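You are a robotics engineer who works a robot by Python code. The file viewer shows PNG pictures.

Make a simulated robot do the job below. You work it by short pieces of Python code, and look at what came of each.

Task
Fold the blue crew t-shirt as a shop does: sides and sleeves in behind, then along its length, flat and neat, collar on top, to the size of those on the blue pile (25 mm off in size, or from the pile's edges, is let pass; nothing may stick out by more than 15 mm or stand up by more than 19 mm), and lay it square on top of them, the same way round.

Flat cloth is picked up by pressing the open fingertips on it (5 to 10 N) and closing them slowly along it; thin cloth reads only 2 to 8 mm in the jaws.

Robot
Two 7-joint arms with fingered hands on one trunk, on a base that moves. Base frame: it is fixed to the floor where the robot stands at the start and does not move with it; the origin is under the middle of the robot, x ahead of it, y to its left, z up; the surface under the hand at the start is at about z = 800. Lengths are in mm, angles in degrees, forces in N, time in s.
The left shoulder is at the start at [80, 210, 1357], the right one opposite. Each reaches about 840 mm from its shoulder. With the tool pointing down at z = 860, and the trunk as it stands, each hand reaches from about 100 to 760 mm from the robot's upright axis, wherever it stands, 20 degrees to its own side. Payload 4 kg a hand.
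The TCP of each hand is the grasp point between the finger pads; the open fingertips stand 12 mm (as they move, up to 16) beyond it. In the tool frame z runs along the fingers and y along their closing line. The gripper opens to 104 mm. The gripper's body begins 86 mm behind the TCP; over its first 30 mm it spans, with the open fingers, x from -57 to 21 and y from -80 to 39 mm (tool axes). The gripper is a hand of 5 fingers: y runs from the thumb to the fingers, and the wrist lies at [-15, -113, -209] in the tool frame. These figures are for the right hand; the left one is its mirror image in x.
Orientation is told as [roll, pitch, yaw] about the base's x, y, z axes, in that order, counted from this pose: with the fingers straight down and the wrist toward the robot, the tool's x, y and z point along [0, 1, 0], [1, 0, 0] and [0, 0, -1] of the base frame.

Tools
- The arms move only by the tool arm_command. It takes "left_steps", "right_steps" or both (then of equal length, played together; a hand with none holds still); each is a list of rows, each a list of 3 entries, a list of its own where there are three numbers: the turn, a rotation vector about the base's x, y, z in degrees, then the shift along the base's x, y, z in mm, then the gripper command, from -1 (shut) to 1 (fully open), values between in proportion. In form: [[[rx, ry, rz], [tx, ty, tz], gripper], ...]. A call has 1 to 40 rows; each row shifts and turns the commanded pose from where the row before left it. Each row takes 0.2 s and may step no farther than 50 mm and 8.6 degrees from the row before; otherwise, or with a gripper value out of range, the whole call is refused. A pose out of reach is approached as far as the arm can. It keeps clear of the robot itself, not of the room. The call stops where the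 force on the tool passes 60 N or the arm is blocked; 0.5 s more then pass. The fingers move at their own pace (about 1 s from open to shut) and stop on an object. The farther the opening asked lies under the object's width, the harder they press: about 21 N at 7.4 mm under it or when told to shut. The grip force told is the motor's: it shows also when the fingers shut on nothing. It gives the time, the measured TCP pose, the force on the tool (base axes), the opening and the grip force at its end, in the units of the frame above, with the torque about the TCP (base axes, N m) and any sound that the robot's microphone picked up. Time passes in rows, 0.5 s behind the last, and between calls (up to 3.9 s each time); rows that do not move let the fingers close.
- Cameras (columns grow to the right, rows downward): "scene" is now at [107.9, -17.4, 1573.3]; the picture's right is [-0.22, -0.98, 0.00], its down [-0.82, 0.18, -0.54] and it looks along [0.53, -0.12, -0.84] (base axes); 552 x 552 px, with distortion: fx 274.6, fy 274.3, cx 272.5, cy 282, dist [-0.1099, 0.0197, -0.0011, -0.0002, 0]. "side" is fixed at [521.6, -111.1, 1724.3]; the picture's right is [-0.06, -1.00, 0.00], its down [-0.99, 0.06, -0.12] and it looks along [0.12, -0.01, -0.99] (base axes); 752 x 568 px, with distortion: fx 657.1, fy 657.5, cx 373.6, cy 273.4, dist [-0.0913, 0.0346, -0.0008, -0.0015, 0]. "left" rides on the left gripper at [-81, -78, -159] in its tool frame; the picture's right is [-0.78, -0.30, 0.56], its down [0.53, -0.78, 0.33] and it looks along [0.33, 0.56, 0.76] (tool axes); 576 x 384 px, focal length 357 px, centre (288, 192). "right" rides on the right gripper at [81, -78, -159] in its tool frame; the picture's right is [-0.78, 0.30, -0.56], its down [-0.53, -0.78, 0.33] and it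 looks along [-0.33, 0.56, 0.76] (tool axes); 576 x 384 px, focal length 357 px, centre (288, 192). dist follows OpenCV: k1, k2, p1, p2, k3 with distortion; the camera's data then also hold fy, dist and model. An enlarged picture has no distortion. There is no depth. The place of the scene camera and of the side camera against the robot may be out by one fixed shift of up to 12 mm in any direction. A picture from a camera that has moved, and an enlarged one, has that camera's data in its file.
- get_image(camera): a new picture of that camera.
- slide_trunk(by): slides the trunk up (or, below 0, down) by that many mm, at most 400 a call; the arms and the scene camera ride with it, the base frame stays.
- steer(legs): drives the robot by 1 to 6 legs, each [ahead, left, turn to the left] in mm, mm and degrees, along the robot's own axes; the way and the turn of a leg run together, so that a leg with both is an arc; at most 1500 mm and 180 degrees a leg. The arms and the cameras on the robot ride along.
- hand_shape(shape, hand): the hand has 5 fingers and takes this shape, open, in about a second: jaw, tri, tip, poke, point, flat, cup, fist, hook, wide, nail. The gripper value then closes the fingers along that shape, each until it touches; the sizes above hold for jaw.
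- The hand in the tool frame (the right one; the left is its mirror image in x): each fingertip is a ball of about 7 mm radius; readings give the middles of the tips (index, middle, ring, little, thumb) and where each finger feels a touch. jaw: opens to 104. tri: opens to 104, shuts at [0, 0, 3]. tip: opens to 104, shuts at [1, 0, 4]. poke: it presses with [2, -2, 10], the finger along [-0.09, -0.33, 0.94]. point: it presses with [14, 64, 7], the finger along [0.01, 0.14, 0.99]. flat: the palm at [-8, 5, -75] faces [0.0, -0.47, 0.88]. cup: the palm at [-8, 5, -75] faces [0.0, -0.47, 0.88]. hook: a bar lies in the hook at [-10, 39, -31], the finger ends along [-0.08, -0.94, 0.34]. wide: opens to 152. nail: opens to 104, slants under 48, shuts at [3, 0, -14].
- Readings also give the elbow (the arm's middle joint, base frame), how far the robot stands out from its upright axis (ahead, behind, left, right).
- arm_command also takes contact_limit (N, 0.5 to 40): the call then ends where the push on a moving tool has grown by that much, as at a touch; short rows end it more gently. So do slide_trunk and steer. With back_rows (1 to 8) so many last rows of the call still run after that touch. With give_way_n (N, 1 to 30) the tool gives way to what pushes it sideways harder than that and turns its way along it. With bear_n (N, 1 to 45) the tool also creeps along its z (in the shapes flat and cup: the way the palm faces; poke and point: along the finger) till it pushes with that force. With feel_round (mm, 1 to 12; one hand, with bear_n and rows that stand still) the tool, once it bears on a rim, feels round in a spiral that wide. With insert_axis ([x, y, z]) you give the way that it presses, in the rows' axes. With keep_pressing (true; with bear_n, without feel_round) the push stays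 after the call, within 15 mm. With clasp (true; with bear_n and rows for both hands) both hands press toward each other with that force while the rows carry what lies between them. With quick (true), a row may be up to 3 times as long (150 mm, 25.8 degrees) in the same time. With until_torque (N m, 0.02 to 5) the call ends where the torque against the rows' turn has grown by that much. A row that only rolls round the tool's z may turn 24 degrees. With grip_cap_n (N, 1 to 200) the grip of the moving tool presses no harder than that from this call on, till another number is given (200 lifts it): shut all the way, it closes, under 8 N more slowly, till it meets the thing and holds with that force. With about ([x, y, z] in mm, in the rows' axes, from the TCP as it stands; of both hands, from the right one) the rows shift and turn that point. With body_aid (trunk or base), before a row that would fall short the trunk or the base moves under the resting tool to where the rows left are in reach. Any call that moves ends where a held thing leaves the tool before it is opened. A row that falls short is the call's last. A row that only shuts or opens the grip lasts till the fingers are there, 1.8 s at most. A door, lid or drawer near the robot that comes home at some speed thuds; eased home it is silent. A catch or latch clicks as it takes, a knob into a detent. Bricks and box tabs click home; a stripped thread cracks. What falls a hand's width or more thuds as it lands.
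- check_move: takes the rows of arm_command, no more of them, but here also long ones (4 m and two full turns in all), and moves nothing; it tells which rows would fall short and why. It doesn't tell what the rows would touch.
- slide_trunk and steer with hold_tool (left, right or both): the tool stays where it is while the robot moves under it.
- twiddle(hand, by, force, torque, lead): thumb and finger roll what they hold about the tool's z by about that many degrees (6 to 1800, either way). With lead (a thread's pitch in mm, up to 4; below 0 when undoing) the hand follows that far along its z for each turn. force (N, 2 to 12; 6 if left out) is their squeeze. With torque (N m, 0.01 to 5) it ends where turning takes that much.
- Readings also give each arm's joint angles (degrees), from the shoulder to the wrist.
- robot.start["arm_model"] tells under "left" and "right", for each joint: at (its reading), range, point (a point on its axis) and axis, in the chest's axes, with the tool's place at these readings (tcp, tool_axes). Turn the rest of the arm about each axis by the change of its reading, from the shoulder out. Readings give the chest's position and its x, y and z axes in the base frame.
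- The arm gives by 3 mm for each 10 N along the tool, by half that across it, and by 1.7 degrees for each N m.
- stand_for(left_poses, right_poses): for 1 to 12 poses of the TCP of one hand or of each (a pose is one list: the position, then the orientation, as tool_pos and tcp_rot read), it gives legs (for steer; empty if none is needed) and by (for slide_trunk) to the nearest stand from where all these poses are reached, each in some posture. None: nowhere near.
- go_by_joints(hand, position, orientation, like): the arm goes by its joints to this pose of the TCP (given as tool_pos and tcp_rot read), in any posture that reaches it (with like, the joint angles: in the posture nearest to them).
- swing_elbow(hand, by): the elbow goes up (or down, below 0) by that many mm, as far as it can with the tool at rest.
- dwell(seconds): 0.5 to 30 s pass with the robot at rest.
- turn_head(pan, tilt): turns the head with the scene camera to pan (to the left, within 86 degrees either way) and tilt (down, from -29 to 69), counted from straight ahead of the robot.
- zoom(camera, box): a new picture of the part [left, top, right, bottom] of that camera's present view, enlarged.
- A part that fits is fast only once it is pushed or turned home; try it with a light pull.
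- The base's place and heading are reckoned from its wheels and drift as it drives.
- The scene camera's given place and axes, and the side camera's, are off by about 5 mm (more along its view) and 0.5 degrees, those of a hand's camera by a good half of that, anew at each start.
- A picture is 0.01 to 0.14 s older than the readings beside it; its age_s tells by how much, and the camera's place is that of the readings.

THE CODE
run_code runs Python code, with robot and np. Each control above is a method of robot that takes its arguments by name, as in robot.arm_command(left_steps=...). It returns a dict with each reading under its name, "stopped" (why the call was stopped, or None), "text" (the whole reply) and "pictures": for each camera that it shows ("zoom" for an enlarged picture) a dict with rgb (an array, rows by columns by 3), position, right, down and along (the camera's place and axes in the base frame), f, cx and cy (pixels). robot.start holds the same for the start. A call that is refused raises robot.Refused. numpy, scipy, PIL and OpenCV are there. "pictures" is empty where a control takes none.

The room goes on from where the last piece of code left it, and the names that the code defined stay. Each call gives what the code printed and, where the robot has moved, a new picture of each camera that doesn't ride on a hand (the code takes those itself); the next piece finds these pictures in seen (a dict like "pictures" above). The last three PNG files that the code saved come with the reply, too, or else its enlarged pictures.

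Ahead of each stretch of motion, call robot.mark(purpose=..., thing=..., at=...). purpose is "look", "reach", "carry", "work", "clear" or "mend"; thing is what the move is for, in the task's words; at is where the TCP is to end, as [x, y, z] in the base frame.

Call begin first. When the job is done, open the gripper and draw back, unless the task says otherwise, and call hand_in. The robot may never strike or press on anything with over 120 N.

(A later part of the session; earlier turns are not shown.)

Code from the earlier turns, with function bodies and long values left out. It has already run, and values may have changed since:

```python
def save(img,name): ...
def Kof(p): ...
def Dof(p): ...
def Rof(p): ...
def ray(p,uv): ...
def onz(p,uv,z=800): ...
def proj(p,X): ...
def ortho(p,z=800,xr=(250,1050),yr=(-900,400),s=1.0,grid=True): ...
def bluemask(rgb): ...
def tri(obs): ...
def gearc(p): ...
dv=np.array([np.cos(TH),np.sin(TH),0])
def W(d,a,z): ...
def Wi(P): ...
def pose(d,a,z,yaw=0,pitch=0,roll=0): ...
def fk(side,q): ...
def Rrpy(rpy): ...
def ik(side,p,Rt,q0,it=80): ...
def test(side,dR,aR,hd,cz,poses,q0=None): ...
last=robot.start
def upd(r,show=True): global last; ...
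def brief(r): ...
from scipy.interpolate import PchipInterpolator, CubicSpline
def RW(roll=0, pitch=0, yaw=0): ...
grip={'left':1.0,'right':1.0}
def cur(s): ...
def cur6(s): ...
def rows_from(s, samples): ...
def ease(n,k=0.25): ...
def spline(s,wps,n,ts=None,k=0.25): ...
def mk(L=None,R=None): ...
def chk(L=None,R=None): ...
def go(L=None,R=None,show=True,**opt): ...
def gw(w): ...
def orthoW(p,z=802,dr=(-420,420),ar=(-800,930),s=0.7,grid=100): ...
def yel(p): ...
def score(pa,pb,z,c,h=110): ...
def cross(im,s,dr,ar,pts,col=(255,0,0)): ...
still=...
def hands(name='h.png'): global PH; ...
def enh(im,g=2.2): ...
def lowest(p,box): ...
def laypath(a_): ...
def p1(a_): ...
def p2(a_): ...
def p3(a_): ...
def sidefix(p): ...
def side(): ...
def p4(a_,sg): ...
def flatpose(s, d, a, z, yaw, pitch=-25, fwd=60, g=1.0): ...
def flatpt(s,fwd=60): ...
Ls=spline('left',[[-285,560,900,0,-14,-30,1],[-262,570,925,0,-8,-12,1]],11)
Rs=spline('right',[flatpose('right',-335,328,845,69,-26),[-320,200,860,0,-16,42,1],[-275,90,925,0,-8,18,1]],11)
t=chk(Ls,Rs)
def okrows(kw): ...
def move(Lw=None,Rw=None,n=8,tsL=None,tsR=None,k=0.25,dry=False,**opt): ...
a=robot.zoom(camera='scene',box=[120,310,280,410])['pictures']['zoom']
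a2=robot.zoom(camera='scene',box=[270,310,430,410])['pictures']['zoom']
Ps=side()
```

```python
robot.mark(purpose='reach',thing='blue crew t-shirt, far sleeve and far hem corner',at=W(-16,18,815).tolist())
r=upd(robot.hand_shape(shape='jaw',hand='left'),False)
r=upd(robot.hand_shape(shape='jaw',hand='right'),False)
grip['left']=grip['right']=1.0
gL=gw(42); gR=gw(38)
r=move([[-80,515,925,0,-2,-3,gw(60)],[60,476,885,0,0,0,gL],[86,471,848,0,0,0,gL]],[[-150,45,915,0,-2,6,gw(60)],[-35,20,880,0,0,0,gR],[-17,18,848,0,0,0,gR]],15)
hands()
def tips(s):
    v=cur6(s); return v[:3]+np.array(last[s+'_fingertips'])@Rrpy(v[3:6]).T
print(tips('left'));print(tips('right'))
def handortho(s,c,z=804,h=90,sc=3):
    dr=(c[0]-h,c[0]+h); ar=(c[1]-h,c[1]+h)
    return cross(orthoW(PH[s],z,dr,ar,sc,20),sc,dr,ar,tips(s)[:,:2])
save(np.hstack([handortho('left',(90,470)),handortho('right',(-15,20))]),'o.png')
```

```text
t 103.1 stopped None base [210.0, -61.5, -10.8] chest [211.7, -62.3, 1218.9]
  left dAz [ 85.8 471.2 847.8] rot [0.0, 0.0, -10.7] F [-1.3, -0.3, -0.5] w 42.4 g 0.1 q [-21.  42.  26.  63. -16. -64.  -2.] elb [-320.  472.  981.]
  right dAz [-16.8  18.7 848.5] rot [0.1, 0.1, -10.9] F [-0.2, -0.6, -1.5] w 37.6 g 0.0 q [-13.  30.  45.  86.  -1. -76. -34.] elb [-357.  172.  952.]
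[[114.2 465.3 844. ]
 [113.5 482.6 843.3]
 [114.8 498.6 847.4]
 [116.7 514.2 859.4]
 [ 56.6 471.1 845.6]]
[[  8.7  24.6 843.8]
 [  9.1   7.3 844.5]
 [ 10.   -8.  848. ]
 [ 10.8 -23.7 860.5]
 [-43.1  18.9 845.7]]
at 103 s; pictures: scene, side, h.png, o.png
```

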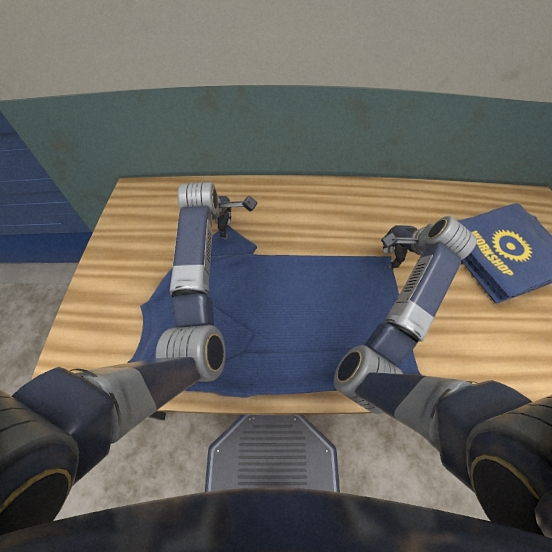

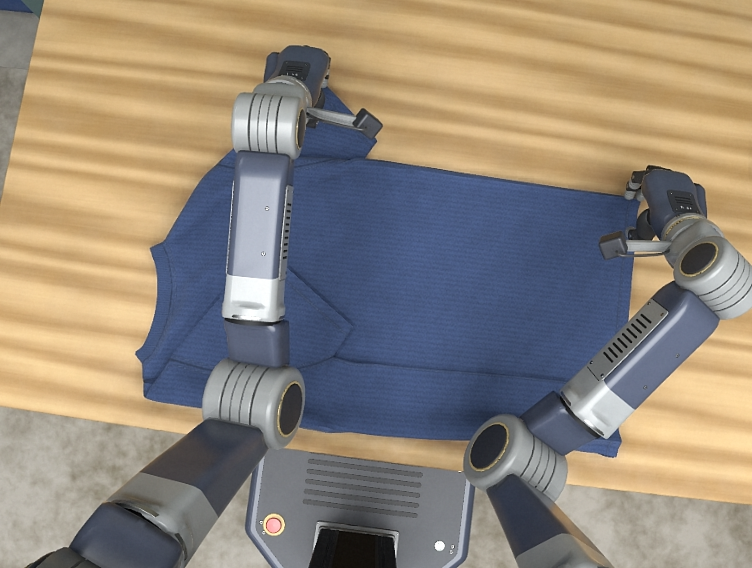

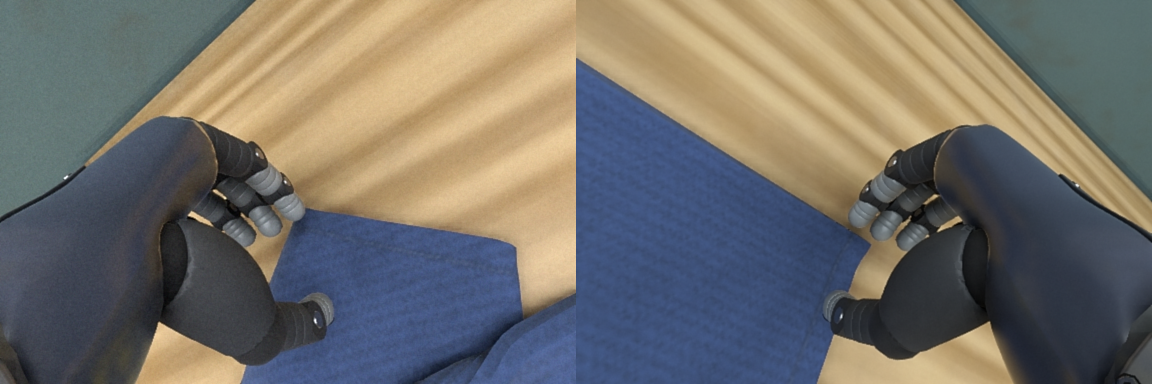

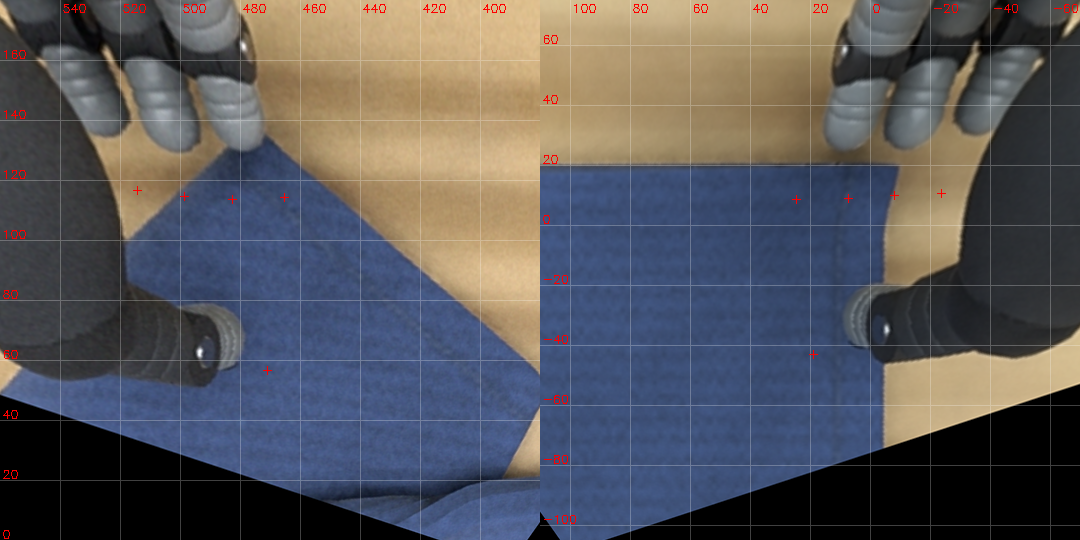

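```python
r=move([[86,472,820,0,0,0,gL]],[[-15,18,820,0,0,0,gR]],4)
robot.mark(purpose='work',thing='blue crew t-shirt, pinch the far sleeve and hem corner',at=W(-30,18,813).tolist())
def pinchrows(w0,shift,npress=6,nclose=9):
    g0_=gw(w0); rows=[[[0,0,0],[0,0,0],g0_]]*npress
    for g in np.linspace(g0_,-1,nclose+1)[1:]:
        rows.append([[0,0,0],(np.array(shift)/nclose).round(2).tolist(),float(g)])
    return rows+[[[0,0,0],[0,0,0],-1.0]]*2
r=upd(robot.arm_command(left_steps=pinchrows(42,-14*dv),right_steps=pinchrows(38,-14*dv),bear_n=7))
grip['left']=grip['right']=-1.0
print(tips('left'));print(tips('right'))
def handzoom(name='h.png'):
    a=robot.zoom(camera='left',box=[170,130,470,330])['pictures']['zoom']
    b=robot.zoom(camera='right',box=[106,130,406,330])['pictures']['zoom']
    save(np.hstack([a['rgb'],b['rgb']]),name); return a,b
_=handzoom()
```

```text
t 104.4 stopped None base [210.0, -61.5, -10.8] chest [211.6, -62.3, 1218.9]
  left dAz [ 86.  471.3 820.2] rot [0.0, 0.0, -10.7] F [-0.8, -1.1, 0.4] w 42.4 g 0.2 q [-21.  40.  26.  59. -16. -59.  -1.] elb [-325.  475.  977.]
  right dAz [-15.6  17.9 819.3] rot [0.1, 0.1, -10.9] F [0.2, -0.1, -0.6] w 37.6 g 0.1 q [-13.  28.  46.  82.   0. -71. -35.] elb [-367.  170.  947.]
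t 108.2 stopped None base [210.0, -61.5, -10.8] chest [210.6, -61.8, 1218.9]
  left dAz [ 74.4 472.4 811.9] rot [-0.1, -0.4, -10.6] F [1.2, -1.3, 7.9] w 10.5 g 21.4 q [-22.  37.  26.  62. -15. -59.  -1.] elb [-338.  478.  968.]
  right dAz [-27.1  19.2 813.6] rot [0.1, -0.8, -10.6] F [1.9, 0.2, 7.6] w 9.2 g 21.0 q [-14.  25.  46.  84.   3. -70. -35.] elb [-382.  169.  940.]
[[ 85.7 465.8 809.6]
 [ 84.9 482.9 810.2]
 [ 82.2 499.  812.1]
 [ 83.8 516.1 824.4]
 [ 73.4 470.2 813.2]]
[[-16.   23.8 809.9]
 [-16.2   8.1 810.4]
 [-20.5  -7.8 814. ]
 [-18.7 -23.3 825.5]
 [-28.   21.6 814.8]]
at 108 s; pictures: scene, side, h.png
```

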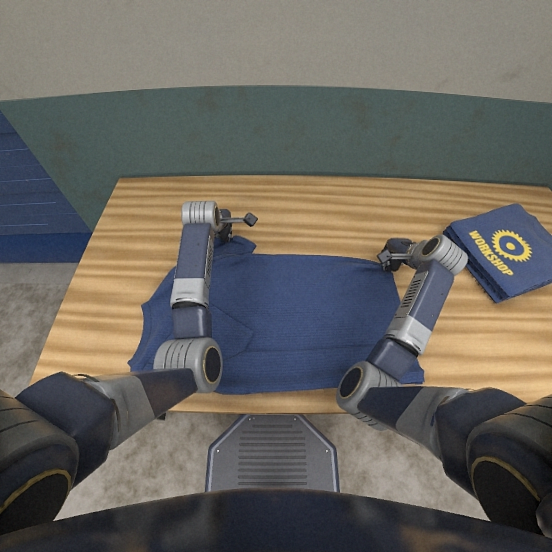

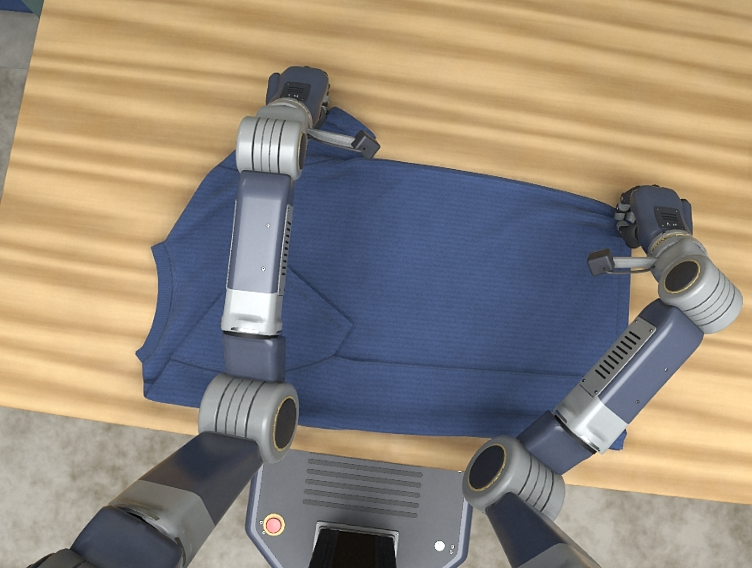

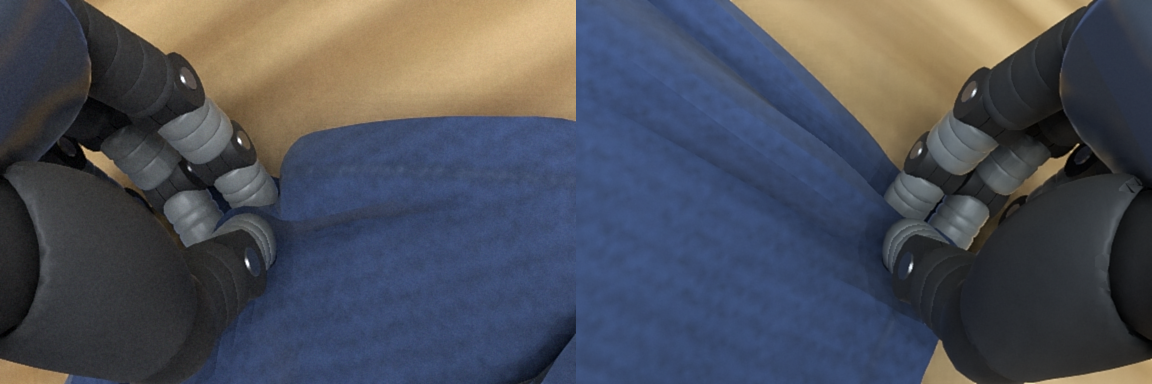

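```python
robot.mark(purpose='work',thing='blue crew t-shirt, fold the second side and sleeve in',at=W(-243,510,830).tolist())
def arcL(th):
    t=np.radians(th); return [-84+158*np.cos(t),472+38*min(1,th/100),812+145*np.sin(t)+18*th/180,0,-33*th/180,0,-1]
def arcR(th):
    t=np.radians(th); return [-67+40*np.cos(t),19-3*min(1,th/60),814+50*np.sin(t)+12*th/180,0,-33*th/180,0,-1]
ths=[20,40,60,80,95]
r=move([arcL(t) for t in ths],[arcR(t) for t in ths],12,tsL=[0]+ths,tsR=[0]+ths)
hands()
a=robot.zoom(camera='scene',box=[110,170,430,410])['pictures']['zoom']; save(enh(a['rgb'],1.4),'a.png')
```

```text
t 111.2 stopped None base [210.0, -61.5, -10.8] chest [211.2, -62.2, 1218.9]
  left dAz [-99.8 507.3 961.3] rot [0.2, -16.7, -10.8] F [-0.6, -2.3, -0.2] w 5.5 g 21.6 q [-30.   6.  24. 126.  -6. -77.   3.] elb [-484.  535.  918.]
  right dAz [-72.5  15.2 865.1] rot [-0.2, -16.6, -10.4] F [-0.3, -0.3, 0.7] w 4.6 g 21.2 q [-19.   6.  49. 105.  24. -63. -34.] elb [-478.  147.  918.]
at 113 s; pictures: scene, side, h.png, a.png
```

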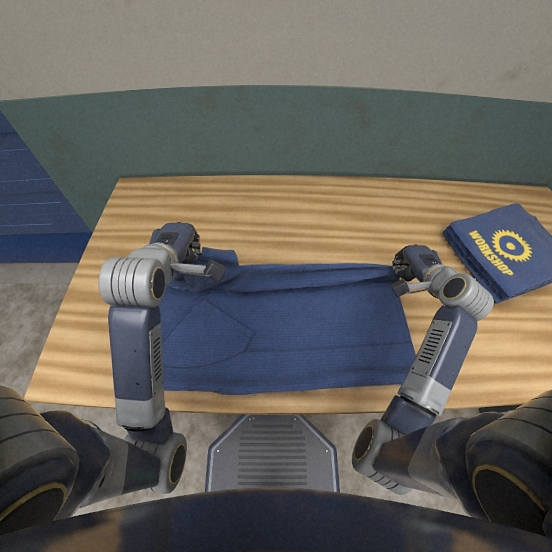

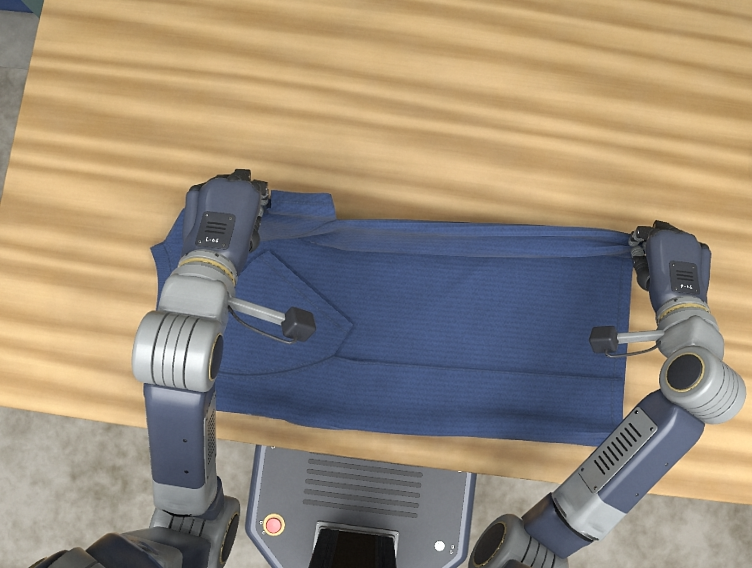

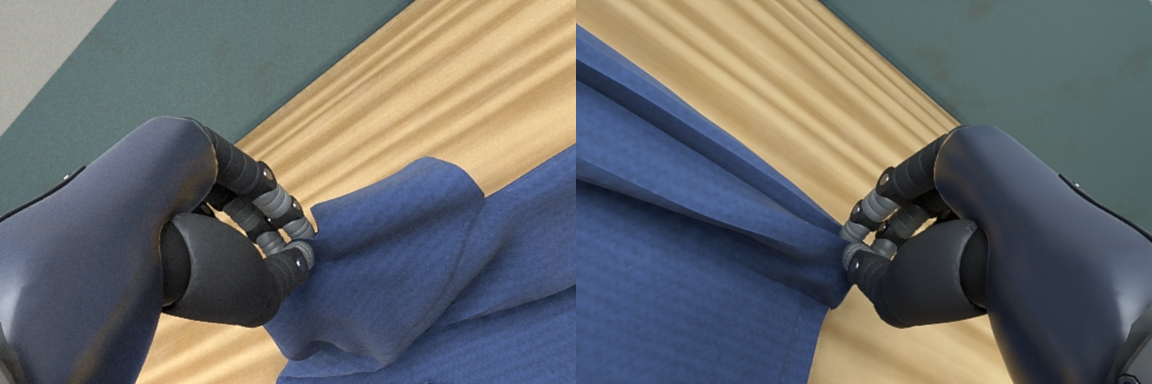

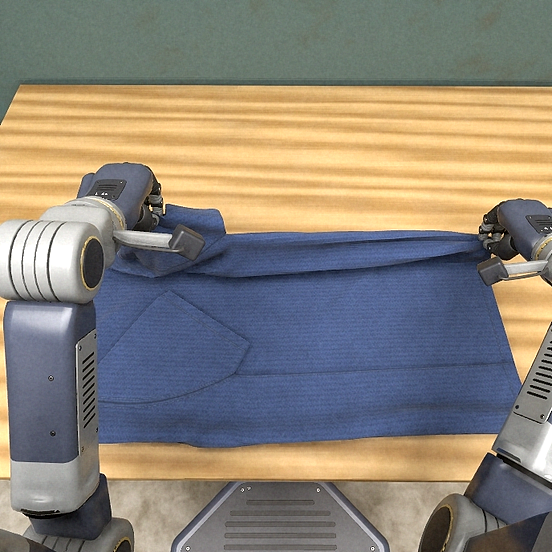

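```python
ths=[110,125,140,155]
r=move([arcL(t) for t in ths],[arcR(t) for t in ths],9,tsL=[95]+ths,tsR=[95]+ths)
hands()
a=robot.zoom(camera='scene',box=[110,200,430,410])['pictures']['zoom']; save(enh(a['rgb'],1.4),'a.png')
Ps=side()
save(enh(orthoW(Ps,810,(-400,50),(-100,780),1.3,50),1.5),'o.png')
```

```text
NOT MOVED, rows 40 left hand would fall short: row 1, 2, 3, 4, 5, 6 (row 1: joint 4 at its end (1 is at the shoulder); short by 103.0 mm and 8.0 degrees; another posture of the arm reaches the last pose; with body_aid the robot looks for a place from which the rows are in reach)
right hand would fall short: row 1, 2, 3, 4, 5, 6 (row 1: joint 4 at its end (1 is at the shoulder); short by 116.0 mm and 12.0 degrees; another posture of the arm reaches the last pose; with body_aid the robot looks for a place from which the rows are in reach)
left fingertips at the last pose, as now bent (base frame): [[590.0, 36.0, 890.0], [590.0, 53.0, 890.0], [588.0, 70.0, 890.0], [587.0, 86.0, 902.0], [578.0, 42.0, 888.0]]
right
at 120 s; pictures: scene, side, h.png, a.png, o.png
```

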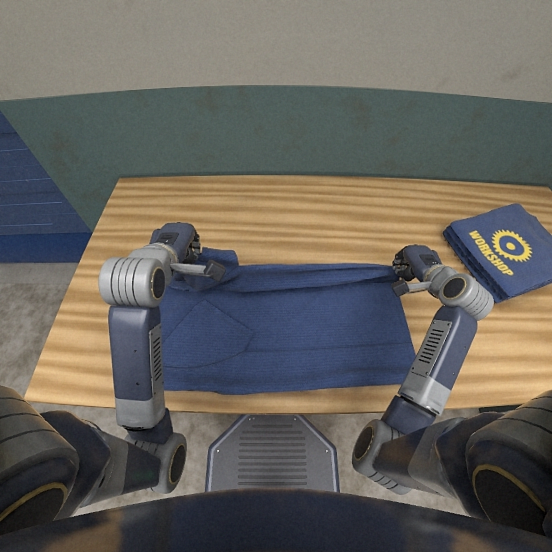

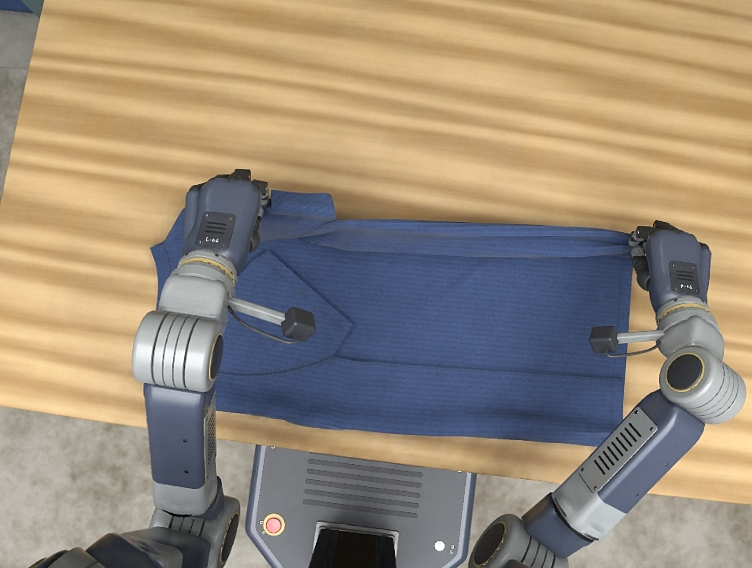

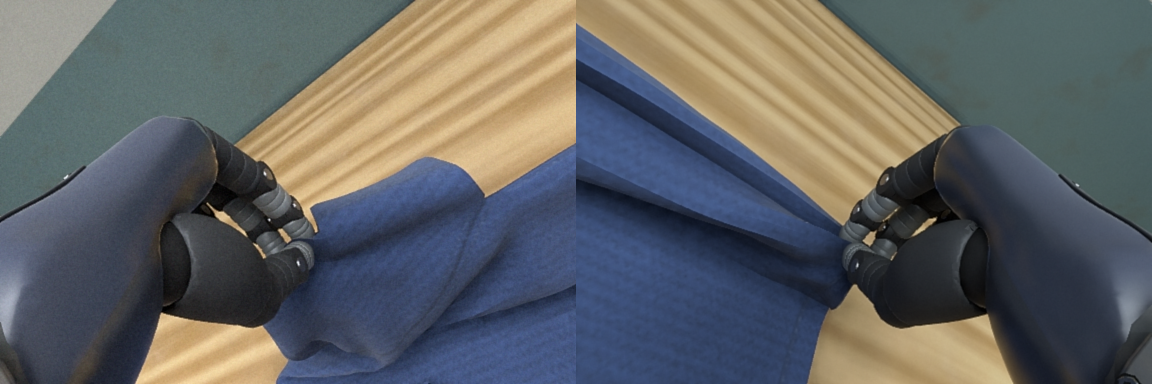

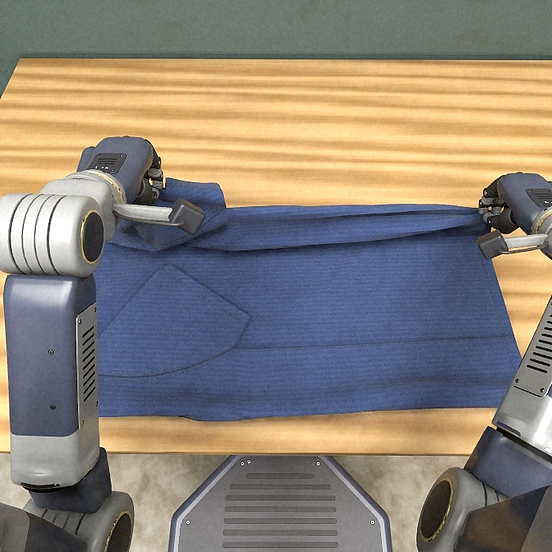

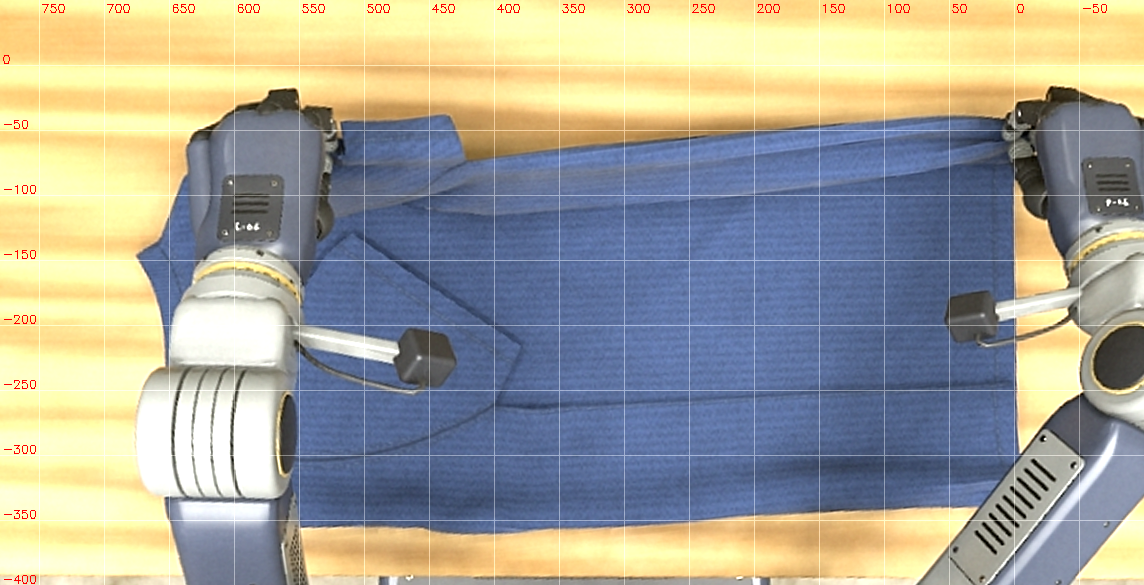

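```python
def spline(s,wps,n,ts=None,k=0.25):
    P=np.vstack([np.r_[cur6(s),grip[s]],np.array(wps,float)])
    if ts is None:
        dl=np.maximum(np.linalg.norm(np.diff(P[:,:3],axis=0),axis=1),4*np.linalg.norm(np.diff(P[:,3:6],axis=0),axis=1))+1e-3
        ts=np.r_[0,np.cumsum(dl)]
    ts=np.array(ts,float); ts=(ts-ts[0])/(ts[-1]-ts[0])
    return PchipInterpolator(ts,P)(np.clip(ease(n,k),0,1))
def arcR(th):
    t=np.radians(th); return [-69+30*np.cos(t),16,814+46*np.sin(t)+12*th/180,0,-33*th/180,0,-1]
ths=[110,125,140,155]
r=move([arcL(t) for t in ths],[arcR(t) for t in ths],9,tsL=[95]+ths,tsR=[95]+ths)
hands()
a=robot.zoom(camera='scene',box=[110,200,430,410])['pictures']['zoom']; save(enh(a['rgb'],1.4),'a.png')
Ps=side()
save(enh(orthoW(Ps,810,(-400,50),(-100,780),1.3,50),1.5),'o.png')
```

```text
t 126.1 stopped None base [210.0, -61.5, -10.8] chest [210.6, -62.0, 1218.7]
  left dAz [-226.7  510.4  888.3] rot [0.0, -28.5, -10.5] F [-0.2, -1.4, -1.9] w 5.5 g 20.9 q [-18. -47.  -1. 131. -43. -26.  48.] elb [-712.  621. 1029.]
  right dAz [-95.3  15.9 843.9] rot [0.2, -28.4, -10.8] F [-0.7, 0.9, -0.5] w 4.6 g 20.8 q [-21. -13.  45. 104.  45. -37. -40.] elb [-571.  111.  929.]
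at 126 s; pictures: scene, side, h.png, a.png, o.png
```

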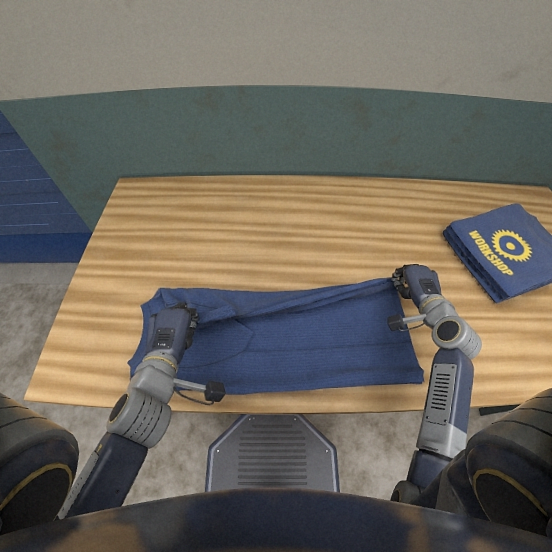

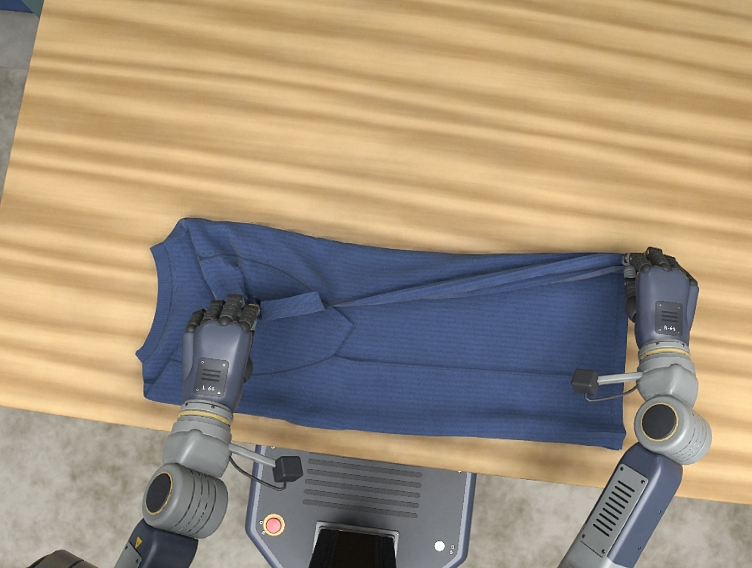

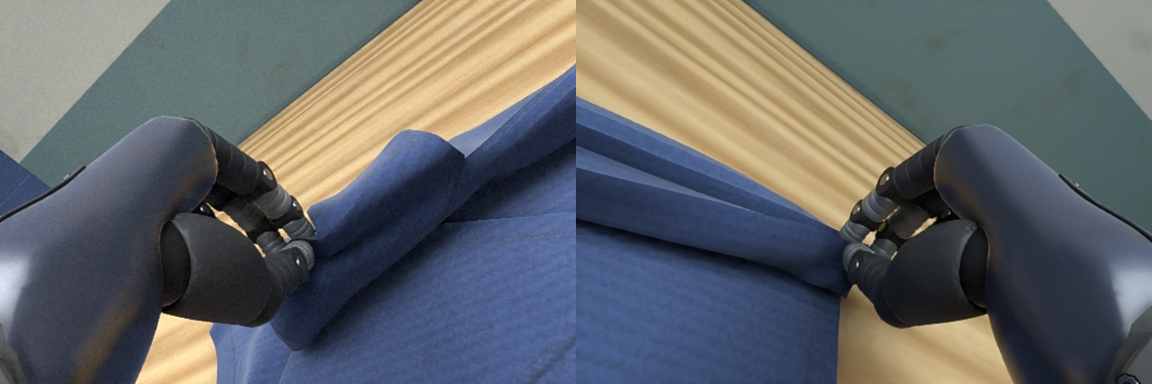

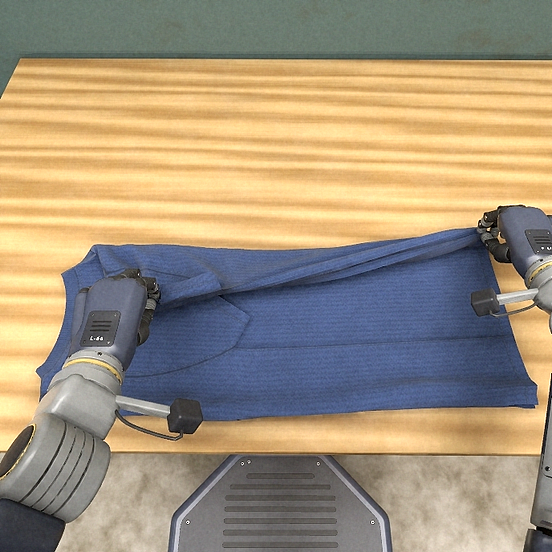

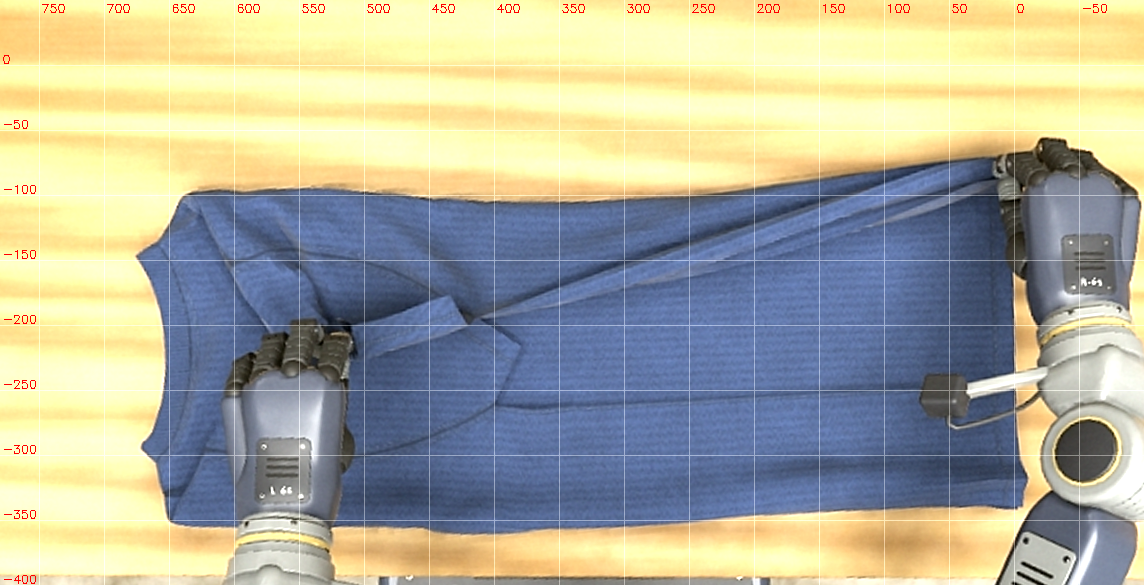

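```python
b=robot.zoom(camera='side',box=[140,195,400,390])['pictures']['zoom']
c=robot.zoom(camera='side',box=[400,200,660,395])['pictures']['zoom']
save(enh(np.hstack([b['rgb'],c['rgb']]),1.8),'b.png')
e=robot.zoom(camera='scene',box=[130,260,270,370])['pictures']['zoom']
f=robot.zoom(camera='scene',box=[280,250,420,360])['pictures']['zoom']
save(enh(np.hstack([e['rgb'],f['rgb']]),1.8),'a.png')
a=robot.zoom(camera='left',box=[200,100,576,384])['pictures']['zoom']
a2=robot.zoom(camera='right',box=[0,80,376,364])['pictures']['zoom']
save(np.hstack([a['rgb'],a2['rgb']]),'h.png')
print('pit',Wi(tri([(Ps,(326,308)),(PH['left'],(465,156))])))
```

```text
pit [[-202.3  412.3  869.7]]
at 126 s; pictures: b.png, a.png, h.png
```

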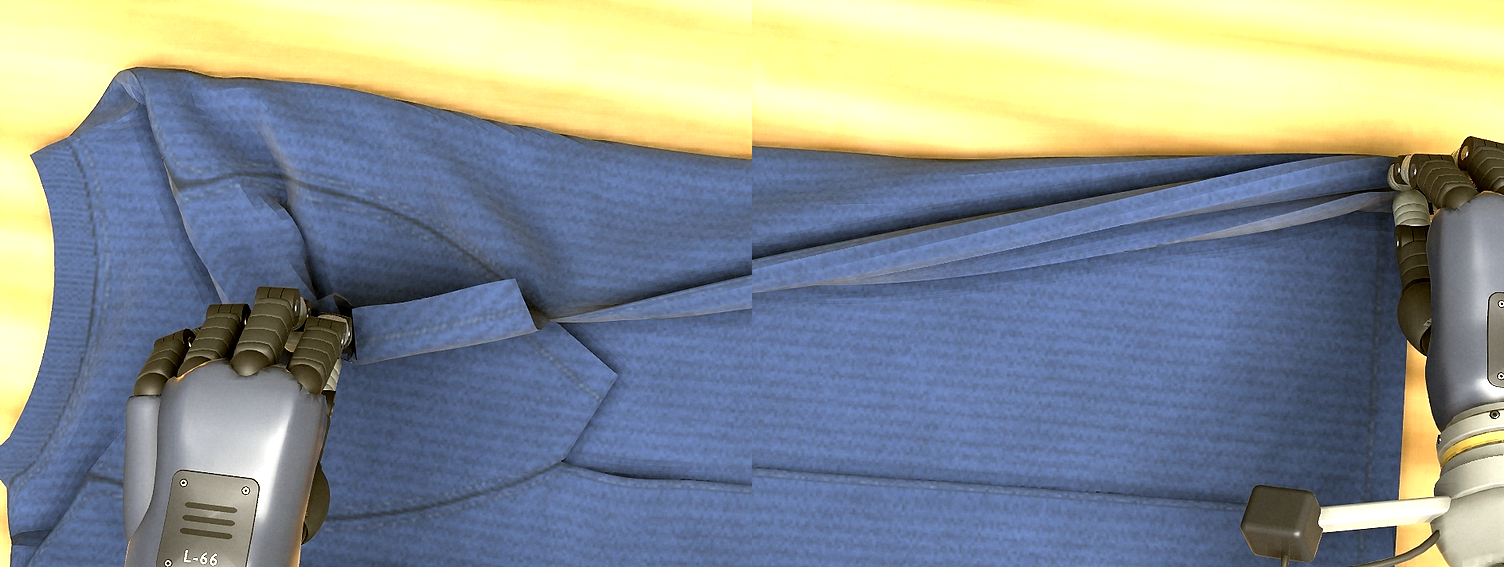

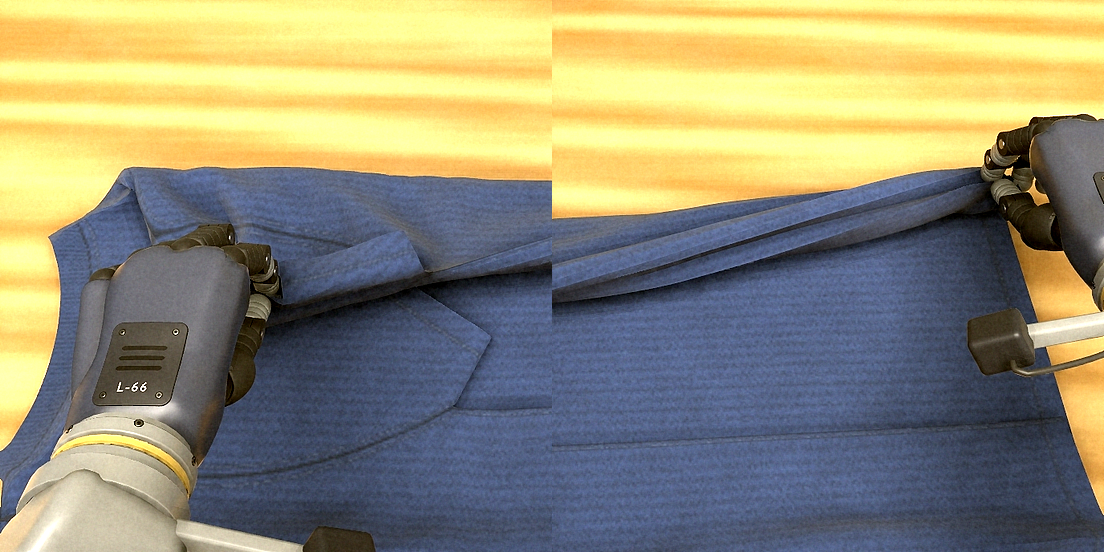

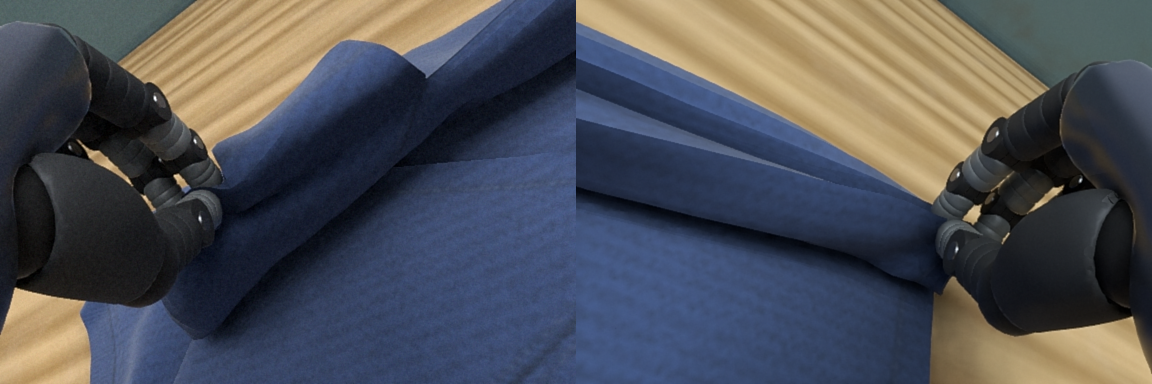

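```python
robot.mark(purpose='work',thing='blue crew t-shirt, set the second fold to the pile\'s width',at=W(-226,490,830).tolist())
r=move([[-200,508,872,0,-30,0,-1],[-183,505,848,0,-31,0,-1]],[[-96,16,837,0,-30,0,-1],[-97,16,829,0,-32,0,-1]],7)
hands()
a=robot.zoom(camera='scene',box=[110,200,430,410])['pictures']['zoom']; save(enh(a['rgb'],1.4),'a.png')
Ps=side()
save(enh(orthoW(Ps,810,(-400,50),(-100,780),1.3,50),1.5),'o.png')
```

```text
t 128.1 stopped None base [210.0, -61.5, -10.8] chest [210.5, -62.0, 1218.8]
  left dAz [-183.   505.5  848.4] rot [-0.1, -30.9, -11.0] F [-2.2, -0.4, 0.2] w 5.2 g 21.8 q [-18. -37.   2. 119. -45. -21.  50.] elb [-676.  608.  989.]
  right dAz [-97.2  15.7 829.2] rot [0.3, -32.2, -10.8] F [-0.2, 0.1, 1.2] w 4.6 g 21.3 q [-25. -18.  45. 100.  57. -27. -48.] elb [-589.   97.  936.]
at 128 s; pictures: scene, side, h.png, a.png, o.png
```

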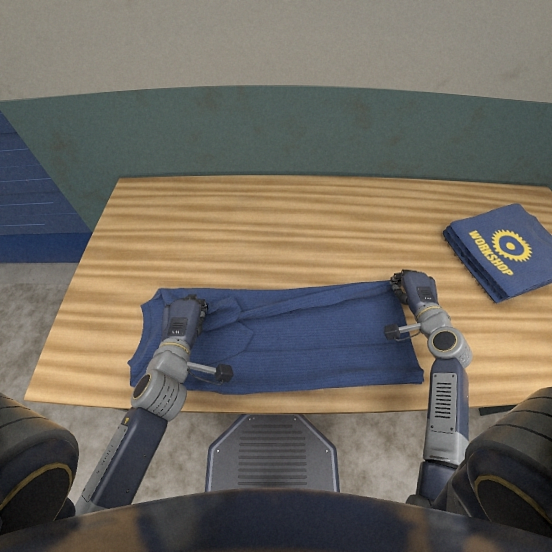

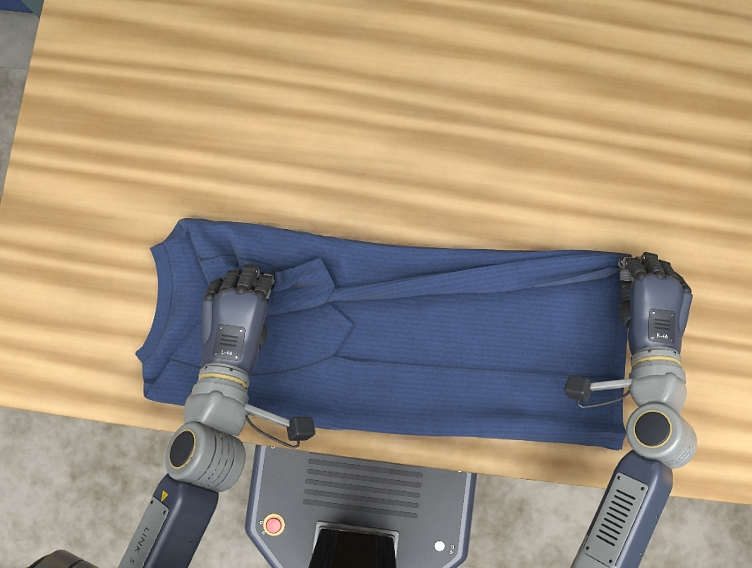

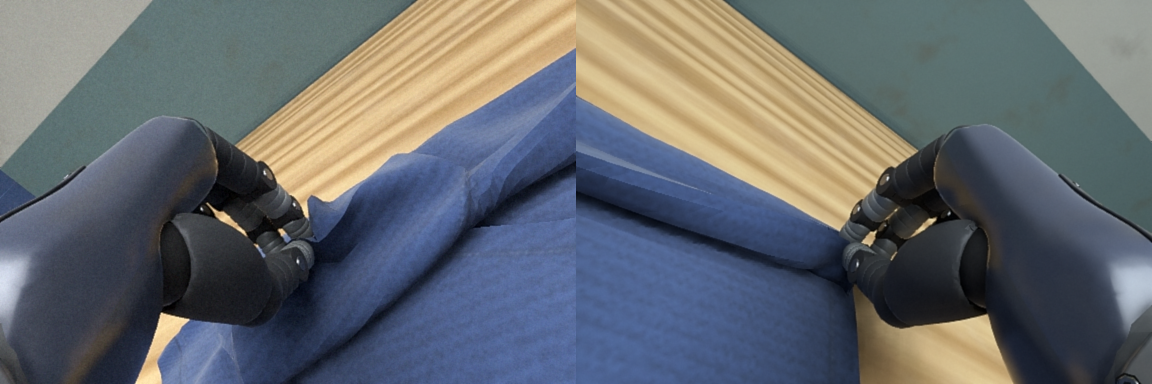

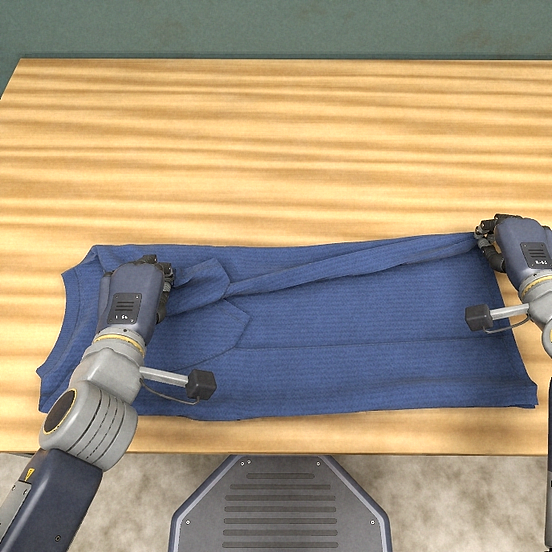

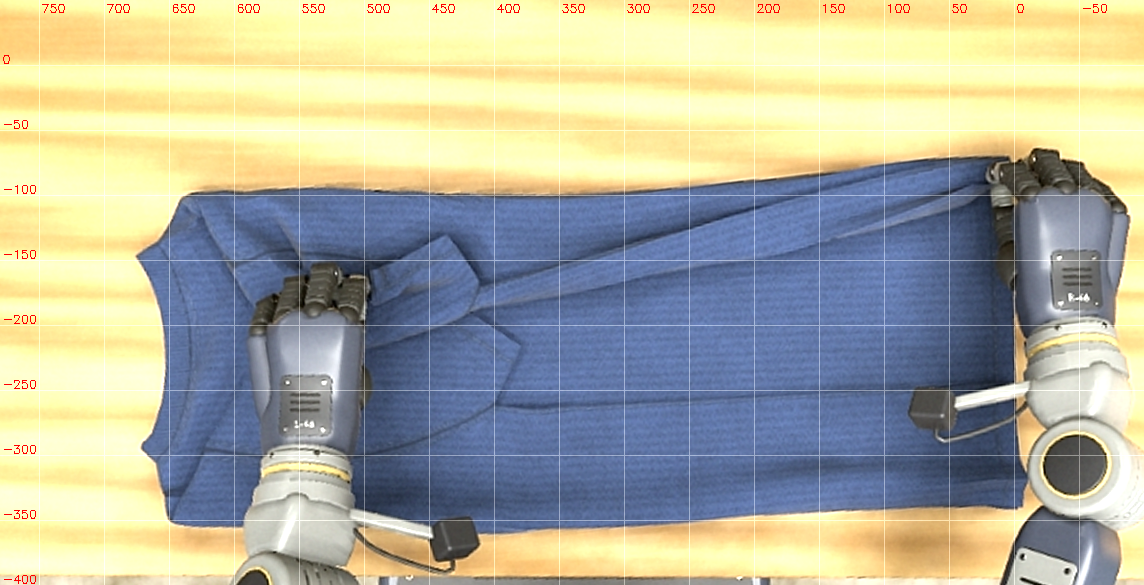

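```python
robot.mark(purpose='mend',thing='blue crew t-shirt, reopen the second fold that came out too far in',at=W(0,480,925).tolist())
r=move([[-160,497,905,0,-26,0,-1],[-80,487,950,0,-18,0,-1],[5,482,922,0,-10,0,-1]],[[-88,17,845,0,-26,0,-1],[-68,18,855,0,-18,0,-1],[-48,18,845,0,-10,0,-1]],13,tsL=[0,1,2.2,3.4],tsR=[0,1,2.2,3.4])
hands()
a=robot.zoom(camera='scene',box=[110,200,430,410])['pictures']['zoom']; save(enh(a['rgb'],1.4),'a.png')
Ps=side()
save(enh(orthoW(Ps,810,(-400,100),(-100,780),1.3,50),1.5),'o.png')
```

```text
t 131.9 stopped None base [210.0, -61.5, -10.8] chest [211.4, -62.3, 1218.8]
  left dAz [  4.8 481.  920.8] rot [0.0, -10.2, -10.4] F [0.0, -1.1, 1.1] w 5.2 g 20.9 q [-24.  25.  20.  98. -11. -73.   1.] elb [-394.  497.  937.]
  right dAz [-48.6  17.7 844.8] rot [-0.2, -10.0, -10.9] F [1.1, 0.2, 0.8] w 4.6 g 20.9 q [-18.  15.  48.  97.  14. -67. -35.] elb [-431.  162.  925.]
at 132 s; pictures: scene, side, h.png, a.png, o.png
```

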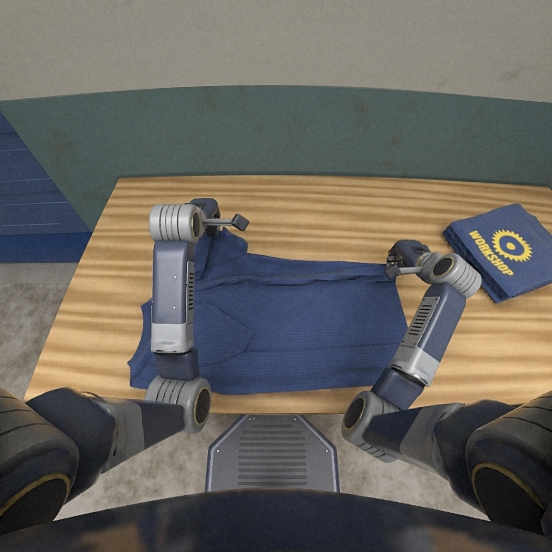

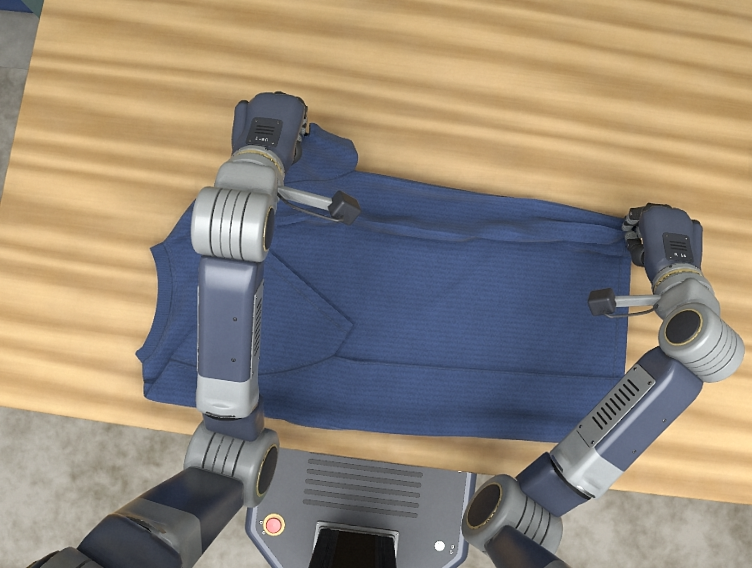

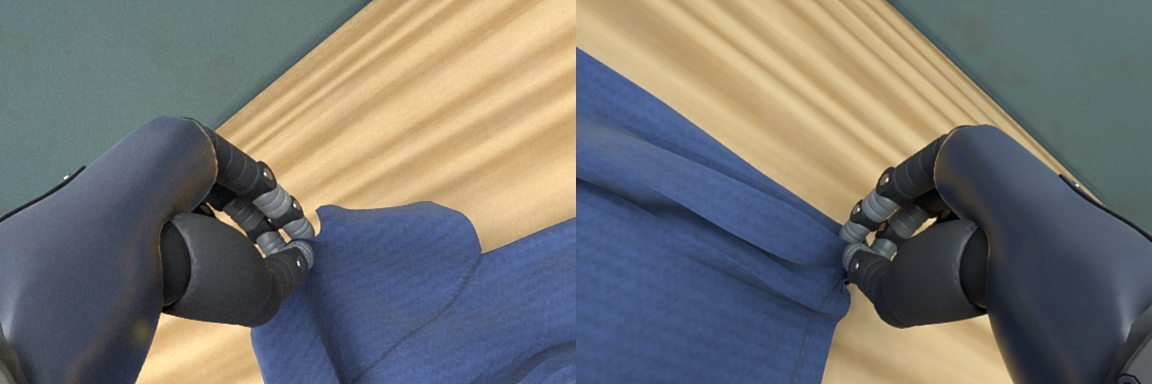

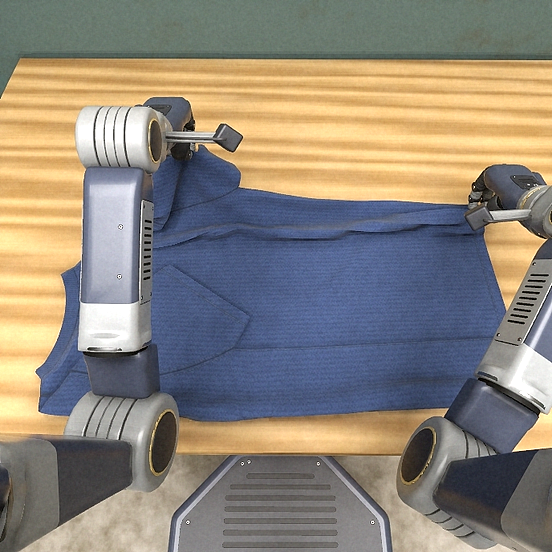

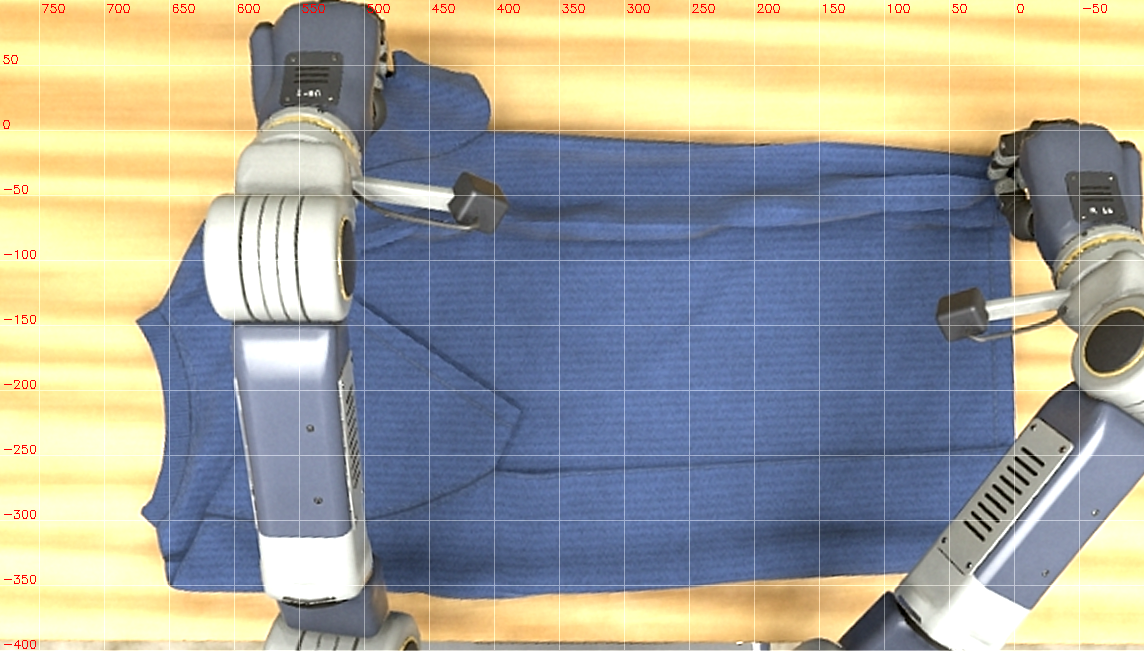

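```python
robot.mark(purpose='work',thing='blue crew t-shirt, fold the second side and sleeve in',at=W(-186,505,840).tolist())
r=move([[-60,496,932,0,-17,0,-1],[-135,503,903,0,-25,0,-1],[-174,505,866,0,-30,0,-1],[-184,505,846,0,-32,0,-1]],[[-63,17,856,0,-17,0,-1],[-84,16,850,0,-25,0,-1],[-95,16,838,0,-30,0,-1],[-99,16,828,0,-32,0,-1]],14,tsL=[0,1,2.1,2.9,3.3],tsR=[0,1,2.1,2.9,3.3])
hands()
a=robot.zoom(camera='scene',box=[110,200,430,410])['pictures']['zoom']; save(enh(a['rgb'],1.4),'a.png')
Ps=side()
save(enh(orthoW(Ps,810,(-400,50),(-100,780),1.3,50),1.5),'o.png')
```

```text
t 136.2 stopped None base [210.0, -61.5, -10.8] chest [210.6, -62.0, 1218.0]
  left dAz [-183.3  506.2  847.2] rot [-0.1, -31.7, -10.9] F [0.0, -1.6, -1.0] w 3.4 g 21.2 q [-14. -37.  -0. 118. -45. -18.  49.] elb [-680.  596.  990.]
  right dAz [-98.8  16.3 827.9] rot [-0.2, -31.8, -10.6] F [-0.4, -1.6, 0.2] w 4.6 g 21.0 q [-26. -18.  46. 101.  55. -26. -46.] elb [-592.   94.  936.]
at 136 s; pictures: scene, side, h.png, a.png, o.png
```

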